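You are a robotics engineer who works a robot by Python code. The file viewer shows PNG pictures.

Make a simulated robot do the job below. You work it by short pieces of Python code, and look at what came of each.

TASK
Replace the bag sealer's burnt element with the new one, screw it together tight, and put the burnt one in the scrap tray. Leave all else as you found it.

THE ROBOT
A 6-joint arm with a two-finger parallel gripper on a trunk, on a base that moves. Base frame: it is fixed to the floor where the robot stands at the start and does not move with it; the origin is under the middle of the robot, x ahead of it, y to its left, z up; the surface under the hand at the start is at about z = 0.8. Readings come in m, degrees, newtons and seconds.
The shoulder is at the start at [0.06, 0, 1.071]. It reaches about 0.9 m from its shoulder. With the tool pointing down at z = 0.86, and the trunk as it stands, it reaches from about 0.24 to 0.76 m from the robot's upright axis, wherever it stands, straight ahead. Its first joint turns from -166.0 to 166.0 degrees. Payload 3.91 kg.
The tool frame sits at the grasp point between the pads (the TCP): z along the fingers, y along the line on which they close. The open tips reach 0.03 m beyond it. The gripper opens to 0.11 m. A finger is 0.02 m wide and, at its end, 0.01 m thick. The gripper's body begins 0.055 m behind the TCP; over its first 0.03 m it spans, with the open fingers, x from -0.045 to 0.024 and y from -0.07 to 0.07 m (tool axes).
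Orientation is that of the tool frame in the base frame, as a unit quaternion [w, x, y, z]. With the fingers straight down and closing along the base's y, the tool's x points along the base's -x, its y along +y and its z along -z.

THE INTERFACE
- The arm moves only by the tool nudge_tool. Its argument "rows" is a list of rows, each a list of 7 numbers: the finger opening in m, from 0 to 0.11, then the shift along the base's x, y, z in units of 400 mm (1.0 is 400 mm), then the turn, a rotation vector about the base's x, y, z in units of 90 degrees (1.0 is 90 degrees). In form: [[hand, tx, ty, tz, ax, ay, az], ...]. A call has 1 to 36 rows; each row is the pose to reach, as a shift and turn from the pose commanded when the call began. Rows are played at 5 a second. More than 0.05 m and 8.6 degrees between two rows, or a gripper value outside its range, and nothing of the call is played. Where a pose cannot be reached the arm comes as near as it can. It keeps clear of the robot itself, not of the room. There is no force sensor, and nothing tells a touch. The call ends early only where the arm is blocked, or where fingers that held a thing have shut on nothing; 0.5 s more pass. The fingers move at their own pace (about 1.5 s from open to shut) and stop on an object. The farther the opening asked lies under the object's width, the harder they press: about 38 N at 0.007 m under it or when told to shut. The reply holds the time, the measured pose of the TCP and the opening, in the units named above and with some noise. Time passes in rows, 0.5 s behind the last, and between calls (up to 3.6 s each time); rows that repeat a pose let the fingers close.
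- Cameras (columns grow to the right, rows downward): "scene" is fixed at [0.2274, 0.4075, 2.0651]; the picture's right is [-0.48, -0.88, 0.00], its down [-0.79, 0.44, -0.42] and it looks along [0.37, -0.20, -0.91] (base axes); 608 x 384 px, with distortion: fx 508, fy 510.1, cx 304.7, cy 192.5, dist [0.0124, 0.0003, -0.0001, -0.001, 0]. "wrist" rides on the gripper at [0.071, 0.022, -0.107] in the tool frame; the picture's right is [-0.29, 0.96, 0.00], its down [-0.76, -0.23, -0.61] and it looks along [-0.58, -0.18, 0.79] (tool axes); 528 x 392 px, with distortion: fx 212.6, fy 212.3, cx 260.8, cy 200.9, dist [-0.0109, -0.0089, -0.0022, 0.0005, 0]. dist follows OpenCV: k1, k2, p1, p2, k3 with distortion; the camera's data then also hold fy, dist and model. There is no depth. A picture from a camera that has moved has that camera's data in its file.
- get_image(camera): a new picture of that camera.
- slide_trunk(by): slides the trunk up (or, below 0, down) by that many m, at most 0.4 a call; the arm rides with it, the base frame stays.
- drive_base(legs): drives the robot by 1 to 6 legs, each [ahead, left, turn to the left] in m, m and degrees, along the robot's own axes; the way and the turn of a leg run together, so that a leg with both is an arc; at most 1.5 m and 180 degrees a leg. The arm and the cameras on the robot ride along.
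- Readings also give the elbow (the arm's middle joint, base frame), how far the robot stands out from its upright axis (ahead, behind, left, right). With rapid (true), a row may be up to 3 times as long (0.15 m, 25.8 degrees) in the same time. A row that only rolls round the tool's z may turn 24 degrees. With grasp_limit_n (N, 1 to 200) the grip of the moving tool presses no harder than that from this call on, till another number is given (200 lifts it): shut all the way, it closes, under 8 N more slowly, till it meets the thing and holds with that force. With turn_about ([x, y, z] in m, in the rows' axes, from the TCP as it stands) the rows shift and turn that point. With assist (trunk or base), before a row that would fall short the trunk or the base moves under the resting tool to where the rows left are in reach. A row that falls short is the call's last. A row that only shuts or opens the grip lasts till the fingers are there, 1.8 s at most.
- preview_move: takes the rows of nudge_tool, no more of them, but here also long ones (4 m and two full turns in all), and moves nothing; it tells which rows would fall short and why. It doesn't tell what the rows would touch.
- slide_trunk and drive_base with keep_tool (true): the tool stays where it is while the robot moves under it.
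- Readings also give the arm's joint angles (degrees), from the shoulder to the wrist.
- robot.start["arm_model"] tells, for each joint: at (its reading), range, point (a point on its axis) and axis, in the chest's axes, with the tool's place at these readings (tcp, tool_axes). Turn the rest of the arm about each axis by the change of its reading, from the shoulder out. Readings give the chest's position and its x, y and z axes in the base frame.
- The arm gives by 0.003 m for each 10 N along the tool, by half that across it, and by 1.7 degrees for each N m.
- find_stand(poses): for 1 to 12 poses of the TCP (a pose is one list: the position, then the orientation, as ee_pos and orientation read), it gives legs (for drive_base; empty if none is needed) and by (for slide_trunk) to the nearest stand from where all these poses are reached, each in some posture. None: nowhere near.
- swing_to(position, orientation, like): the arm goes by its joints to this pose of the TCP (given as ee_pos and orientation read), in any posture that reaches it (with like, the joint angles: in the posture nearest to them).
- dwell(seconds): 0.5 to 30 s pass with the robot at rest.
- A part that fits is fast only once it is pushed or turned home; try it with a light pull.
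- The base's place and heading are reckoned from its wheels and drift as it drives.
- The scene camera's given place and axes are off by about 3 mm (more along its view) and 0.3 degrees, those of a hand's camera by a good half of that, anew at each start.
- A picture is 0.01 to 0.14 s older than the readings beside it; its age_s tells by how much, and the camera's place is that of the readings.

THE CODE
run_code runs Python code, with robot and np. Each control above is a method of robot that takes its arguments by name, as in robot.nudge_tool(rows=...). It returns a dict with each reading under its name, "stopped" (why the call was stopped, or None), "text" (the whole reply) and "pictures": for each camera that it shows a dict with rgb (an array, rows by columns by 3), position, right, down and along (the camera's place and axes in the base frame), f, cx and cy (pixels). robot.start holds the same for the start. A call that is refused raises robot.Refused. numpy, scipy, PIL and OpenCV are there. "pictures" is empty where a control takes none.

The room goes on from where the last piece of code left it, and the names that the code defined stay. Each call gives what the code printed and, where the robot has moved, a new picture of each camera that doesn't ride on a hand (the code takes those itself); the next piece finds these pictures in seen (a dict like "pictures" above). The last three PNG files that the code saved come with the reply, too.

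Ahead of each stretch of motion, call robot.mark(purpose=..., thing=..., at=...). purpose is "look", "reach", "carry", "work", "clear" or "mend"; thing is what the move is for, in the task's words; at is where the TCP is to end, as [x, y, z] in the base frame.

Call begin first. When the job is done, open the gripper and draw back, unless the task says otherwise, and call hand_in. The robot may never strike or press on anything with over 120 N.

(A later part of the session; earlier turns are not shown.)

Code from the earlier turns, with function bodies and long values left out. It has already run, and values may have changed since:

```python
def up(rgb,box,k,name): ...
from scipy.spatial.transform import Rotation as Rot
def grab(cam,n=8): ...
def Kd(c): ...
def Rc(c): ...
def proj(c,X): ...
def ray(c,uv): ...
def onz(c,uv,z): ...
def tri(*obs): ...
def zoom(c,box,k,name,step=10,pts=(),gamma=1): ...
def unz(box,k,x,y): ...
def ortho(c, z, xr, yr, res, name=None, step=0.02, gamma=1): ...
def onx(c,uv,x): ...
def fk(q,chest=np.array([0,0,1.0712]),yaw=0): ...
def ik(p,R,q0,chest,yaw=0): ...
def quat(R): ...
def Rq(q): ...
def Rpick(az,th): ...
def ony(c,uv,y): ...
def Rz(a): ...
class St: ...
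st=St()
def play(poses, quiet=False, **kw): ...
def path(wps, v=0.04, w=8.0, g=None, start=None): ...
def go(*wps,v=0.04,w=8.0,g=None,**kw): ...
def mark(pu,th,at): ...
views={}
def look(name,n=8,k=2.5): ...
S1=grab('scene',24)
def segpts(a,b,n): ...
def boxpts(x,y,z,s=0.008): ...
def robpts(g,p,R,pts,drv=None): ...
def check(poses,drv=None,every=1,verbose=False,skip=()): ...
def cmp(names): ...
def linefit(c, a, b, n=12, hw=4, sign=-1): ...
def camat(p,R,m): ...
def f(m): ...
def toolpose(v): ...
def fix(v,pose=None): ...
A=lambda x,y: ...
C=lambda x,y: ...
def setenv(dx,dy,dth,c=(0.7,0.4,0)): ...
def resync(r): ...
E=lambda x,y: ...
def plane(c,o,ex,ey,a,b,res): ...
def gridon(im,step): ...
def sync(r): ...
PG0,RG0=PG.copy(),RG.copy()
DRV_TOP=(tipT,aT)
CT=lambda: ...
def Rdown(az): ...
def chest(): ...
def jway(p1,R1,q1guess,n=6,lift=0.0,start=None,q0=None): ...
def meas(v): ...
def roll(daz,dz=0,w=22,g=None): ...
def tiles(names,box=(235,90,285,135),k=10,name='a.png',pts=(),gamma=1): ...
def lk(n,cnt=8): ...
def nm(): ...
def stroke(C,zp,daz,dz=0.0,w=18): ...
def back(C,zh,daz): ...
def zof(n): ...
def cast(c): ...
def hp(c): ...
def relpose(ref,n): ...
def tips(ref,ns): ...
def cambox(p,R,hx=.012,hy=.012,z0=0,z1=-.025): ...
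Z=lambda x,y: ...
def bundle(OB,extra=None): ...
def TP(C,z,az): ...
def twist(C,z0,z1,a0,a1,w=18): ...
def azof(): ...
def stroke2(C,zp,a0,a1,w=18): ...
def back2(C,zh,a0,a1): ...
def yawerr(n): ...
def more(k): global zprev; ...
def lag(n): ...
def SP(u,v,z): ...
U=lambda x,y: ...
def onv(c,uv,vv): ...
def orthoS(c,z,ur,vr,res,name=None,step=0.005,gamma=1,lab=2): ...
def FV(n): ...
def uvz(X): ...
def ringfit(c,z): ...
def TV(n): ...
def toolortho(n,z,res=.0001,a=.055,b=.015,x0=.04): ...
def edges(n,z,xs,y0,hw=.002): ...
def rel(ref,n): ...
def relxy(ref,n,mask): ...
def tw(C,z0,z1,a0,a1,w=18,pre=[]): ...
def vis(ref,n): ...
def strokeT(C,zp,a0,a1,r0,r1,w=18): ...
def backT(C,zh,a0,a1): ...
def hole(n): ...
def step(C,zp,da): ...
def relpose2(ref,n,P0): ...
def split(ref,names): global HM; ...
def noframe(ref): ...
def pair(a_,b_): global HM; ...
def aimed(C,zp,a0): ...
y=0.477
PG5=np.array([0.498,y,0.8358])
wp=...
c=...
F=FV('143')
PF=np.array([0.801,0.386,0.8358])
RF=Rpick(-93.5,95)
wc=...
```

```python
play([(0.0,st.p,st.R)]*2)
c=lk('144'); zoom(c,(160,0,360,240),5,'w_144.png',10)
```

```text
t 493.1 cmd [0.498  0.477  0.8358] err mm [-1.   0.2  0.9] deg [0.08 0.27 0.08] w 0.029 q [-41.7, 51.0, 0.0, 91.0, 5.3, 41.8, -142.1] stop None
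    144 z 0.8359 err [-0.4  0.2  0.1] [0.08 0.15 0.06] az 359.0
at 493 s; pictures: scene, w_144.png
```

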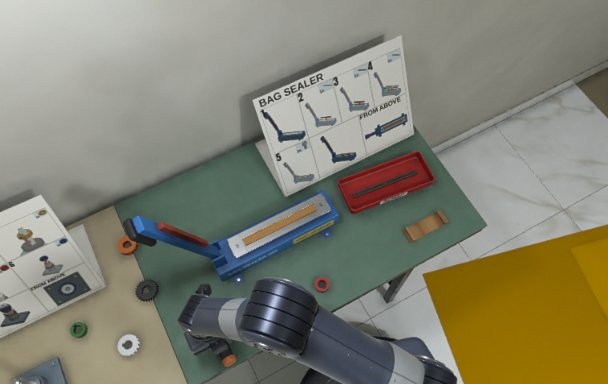

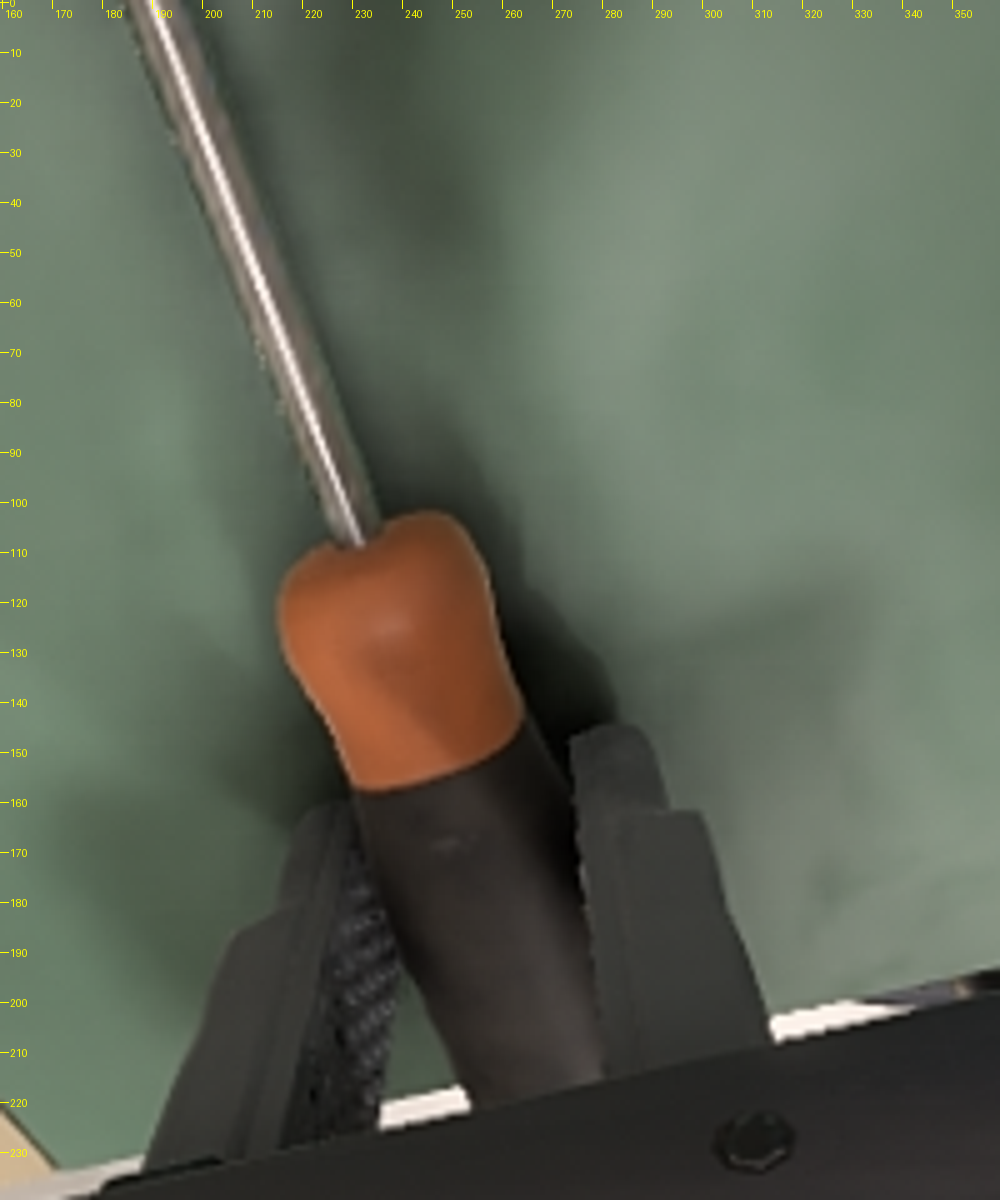

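```python
PF=np.array([0.801,0.384,0.8358])
mark('carry','screwdriver',PF)
wc[-2]=([0.801,0.383,0.875],RF); wc[-1]=(PF+[0,0,0.012],RF)
play(path(wc,v=0.032,w=7))
c=lk('145'); zoom(c,(0,0,528,392),2.5,'w_145.png',20)
zoom(views['11'],(0,0,528,392),2.5,'w_11.png',20)
```

```text
t 498.7 cmd [0.801  0.384  0.8478] err mm [-0.7 -0.1  0.6] deg [ 0.03  0.32 -0.13] w 0.029 q [-17.1, 74.5, 0.0, 35.7, 5.2, 68.2, -71.8] stop None
    145 z 0.8481 err [ 0.3 -0.4  0.3] [ 0.06  0.23 -0.15] az 266.5
at 499 s; pictures: scene, w_145.png, w_11.png
```

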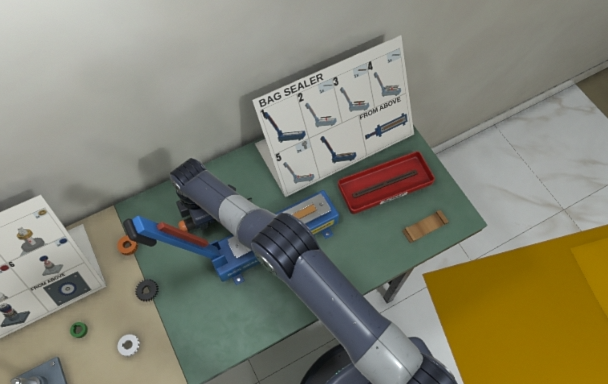

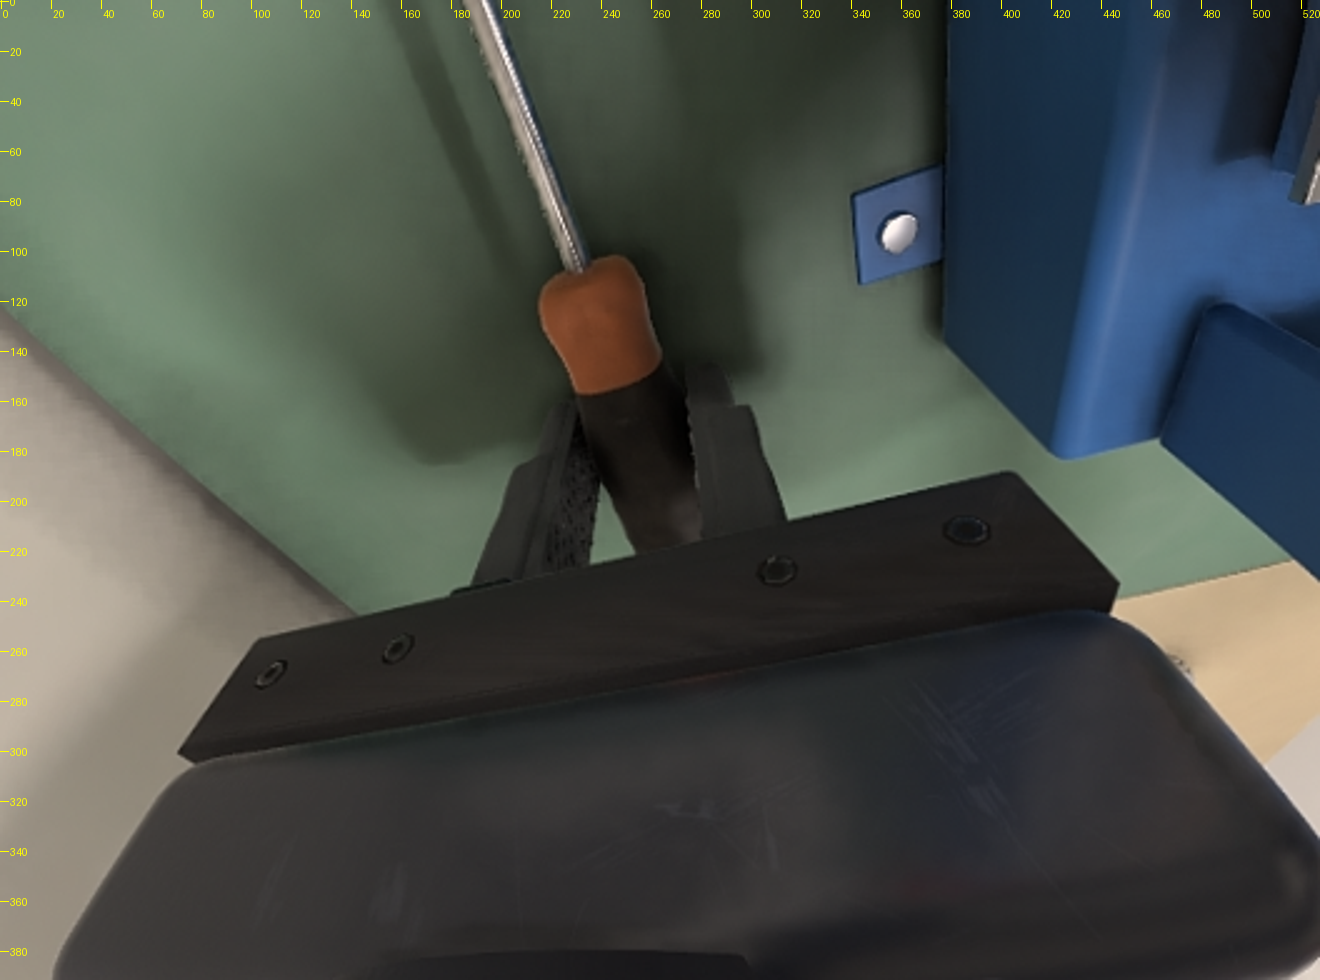

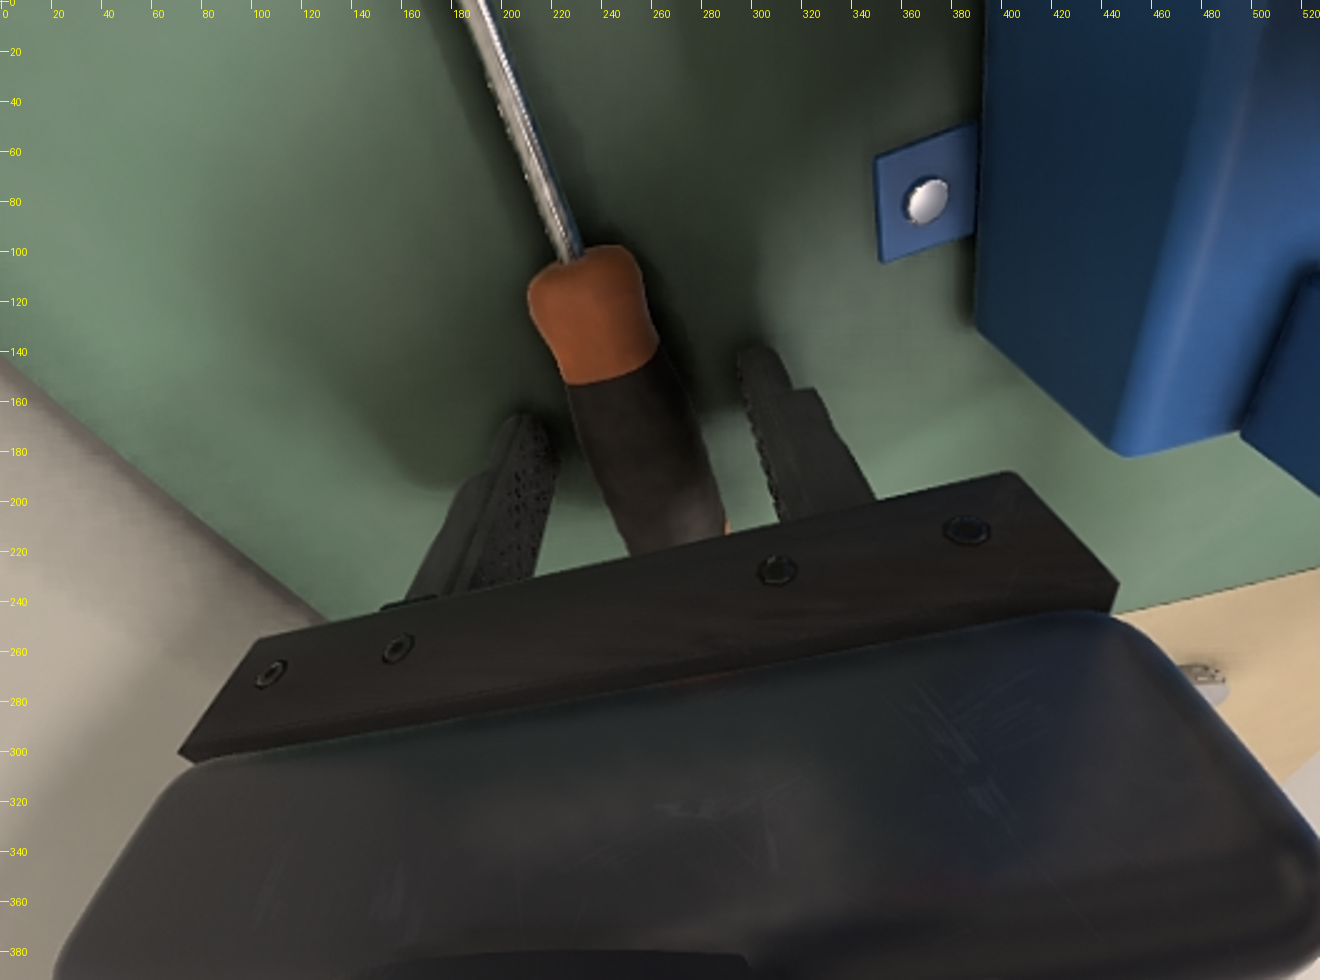

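```python
go((PF-[0,0,0.0003],RF),v=0.006)
mark('clear','screwdriver',PF)
play([(0.036,st.p,st.R),(0.046,st.p,st.R),(0.058,st.p,st.R)])
c=lk('146'); zoom(c,(0,0,528,392),2.5,'w_146.png',20)
wr=[([0.801,0.382,0.872],RF),([0.792,0.358,0.922],Rpick(-95,95)),([0.745,0.295,0.965],Rpick(-93,94)),([0.66,0.25,1.0],Rpick(-93,92)),([0.52,0.22,1.04],Rpick(-93,90))]
Q=check(path(wr))
```

```text
t 500.1 cmd [0.801  0.384  0.8355] err mm [-0.4  1.  -1.1] deg [-0.04  0.4  -0.13] w 0.029 q [-17.2, 75.7, 0.0, 35.6, 5.2, 67.3, -71.8] stop None
t 501.4 cmd [0.801  0.384  0.8355] err mm [0.3 0.  0.3] deg [ 0.19  0.15 -0.06] w 0.0579 q [-17.1, 75.5, 0.0, 36.1, 5.4, 66.8, -72.1] stop None
    146 z 0.8355 err [-0.2 -0.5 -0. ] [ 0.15  0.11 -0.06] az 266.5
13 rows; ikerr 0.0000 qmin [-17.  14.   0.  36.  -0.  61. -81.] qmax [ -7.  74.   0. 104.   5.  71. -72.] dq [2. 6. 0. 8. 1. 2. 3.]
   [(('fing', 'table'), 0.018, 0), (('body', 'lever'), 0.039, 0), (('fing', 'body'), 0.044, 1), (('body', 'frame'), 0.044, 0), (('fing', 'lever'), 0.047, 3), (('fing', 'frame'), 0.047, 3)]
at 501 s; pictures: scene, w_146.png
```

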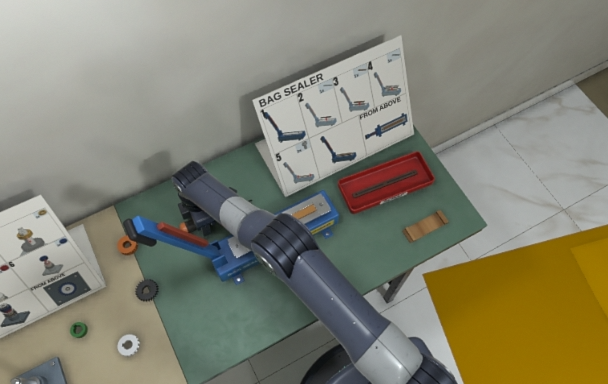

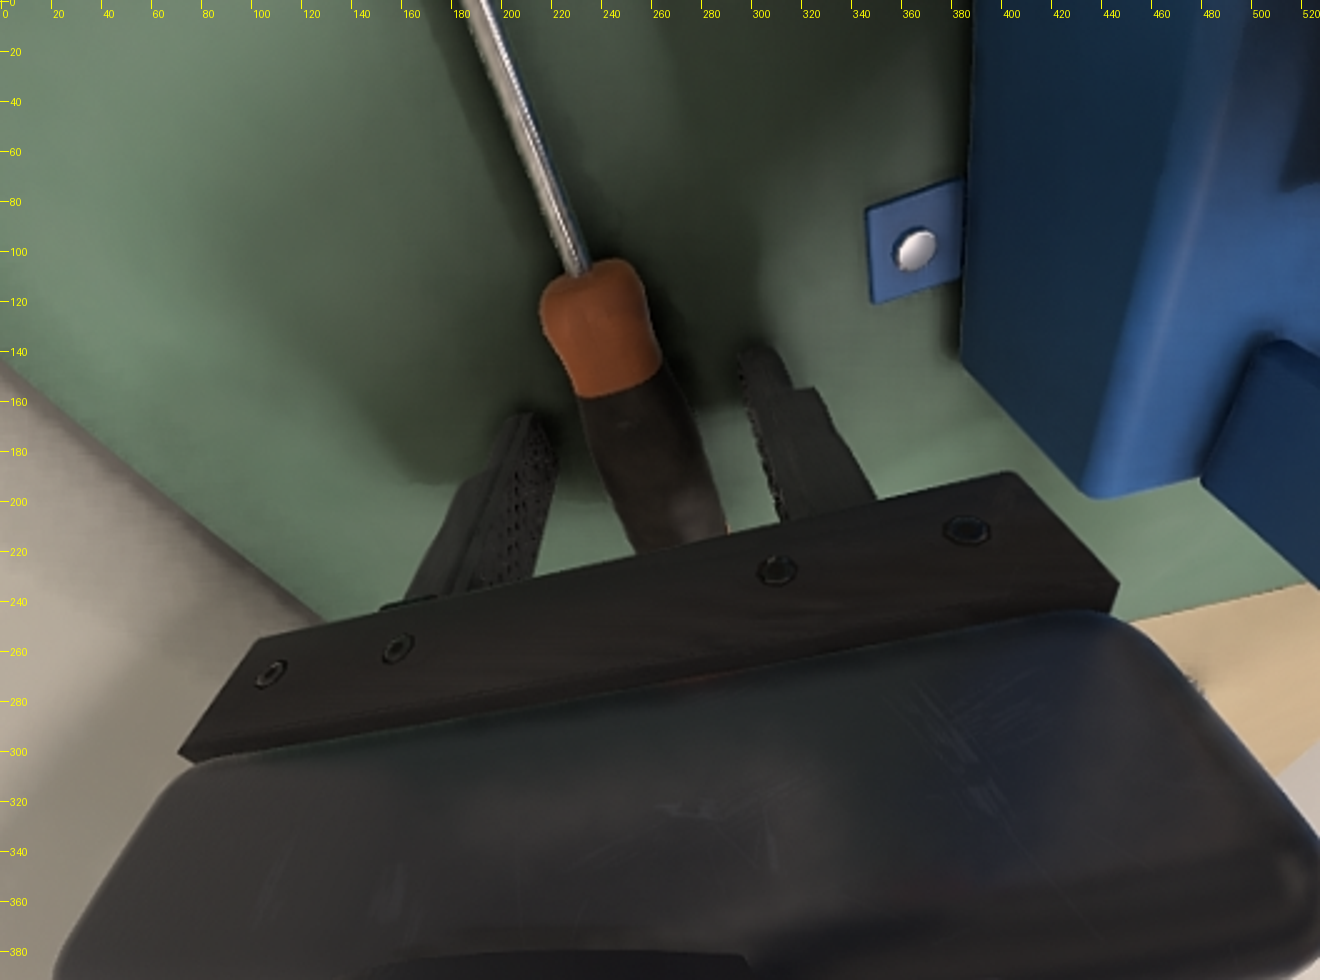

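```python
mark('clear','screwdriver',wr[-1][0])
play(path(wr))
c=lk('147'); zoom(c,(0,0,528,392),2.5,'w_147.png',20)
S9=grab('scene',8)
zoom(S1,(40,100,500,384),3,'s_first.png',20)
zoom(S9,(40,100,500,384),3,'s_last.png',20)
```

```text
t 505.2 cmd [0.52 0.22 1.04] err mm [ 0.7 -0.5  0.6] deg [ 0.16 -0.    0.25] w 0.0579 q [-6.8, 14.4, 0.0, 103.9, 0.3, 61.5, -81.1] stop None
    147 z 1.0407 err [ 0.  -0.8  0.7] [ 0.2  -0.08  0.15] az 267.0
at 505 s; pictures: scene, w_147.png, s_first.png, s_last.png
```

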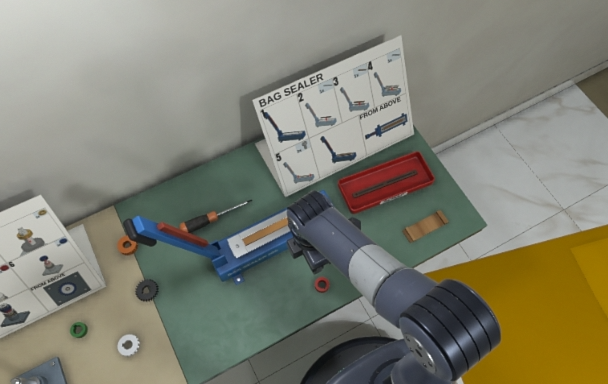

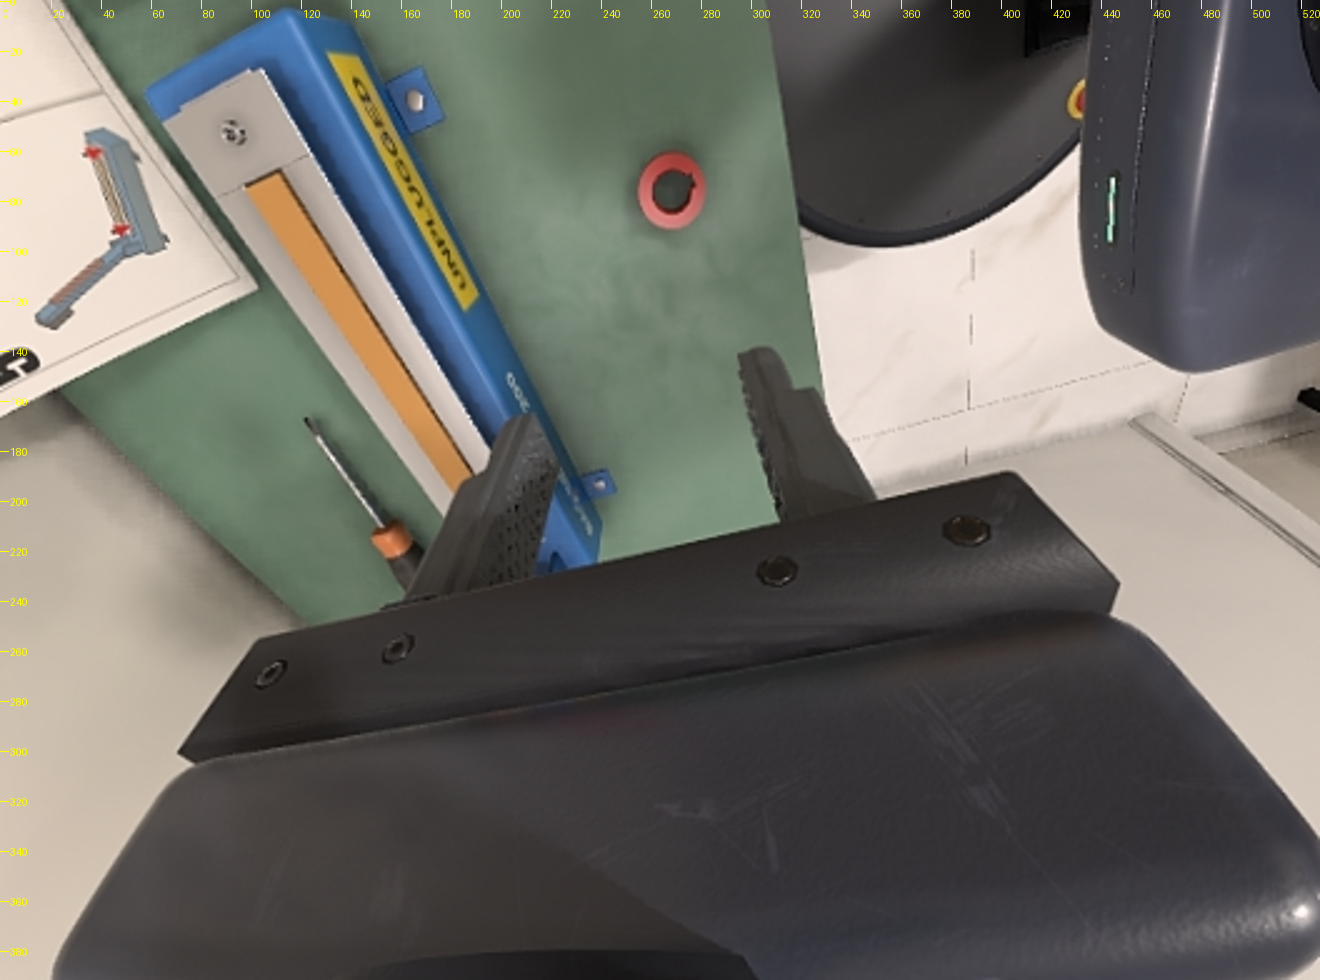

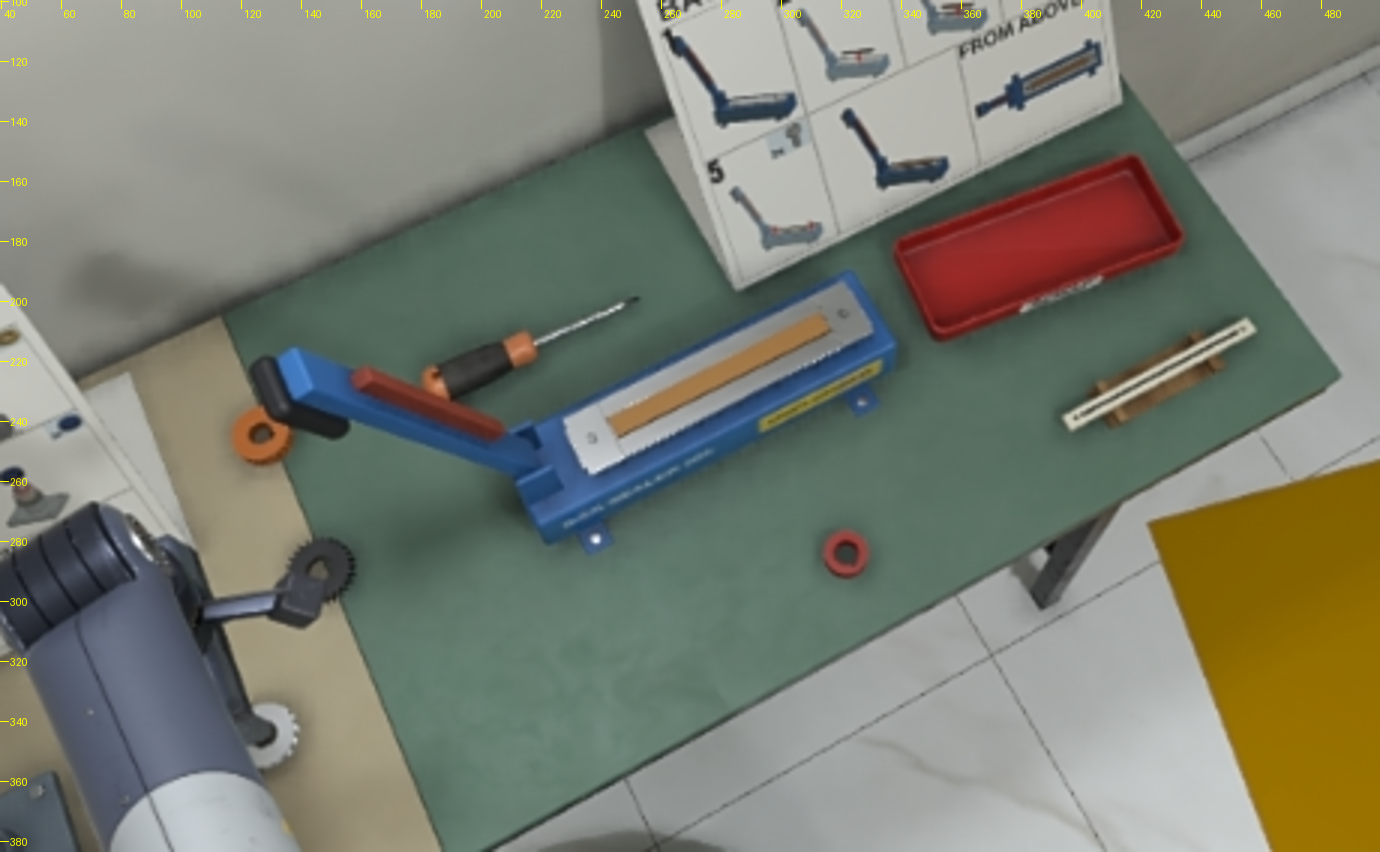

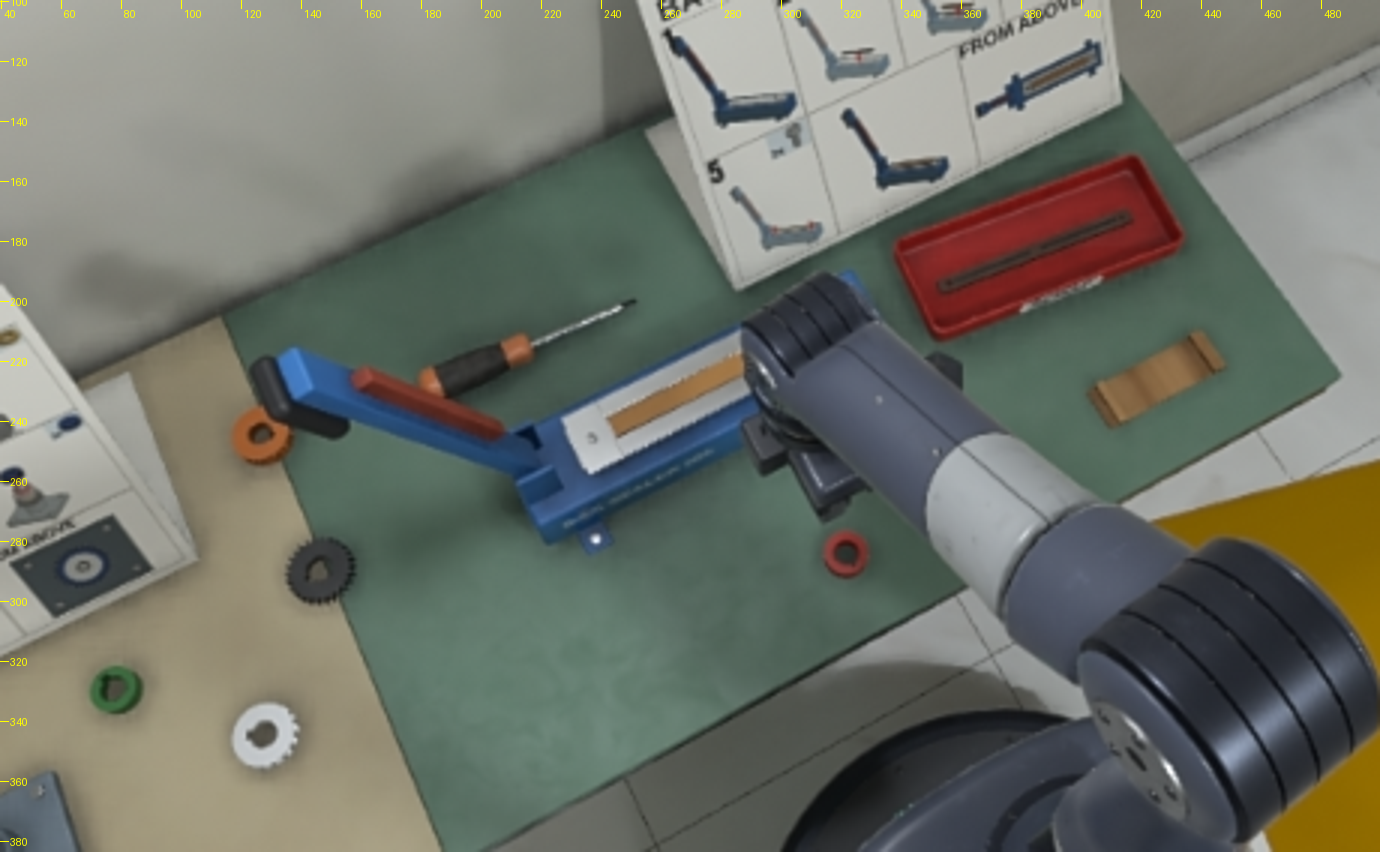

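Request:
hand_in()

```text
Handed in.
```

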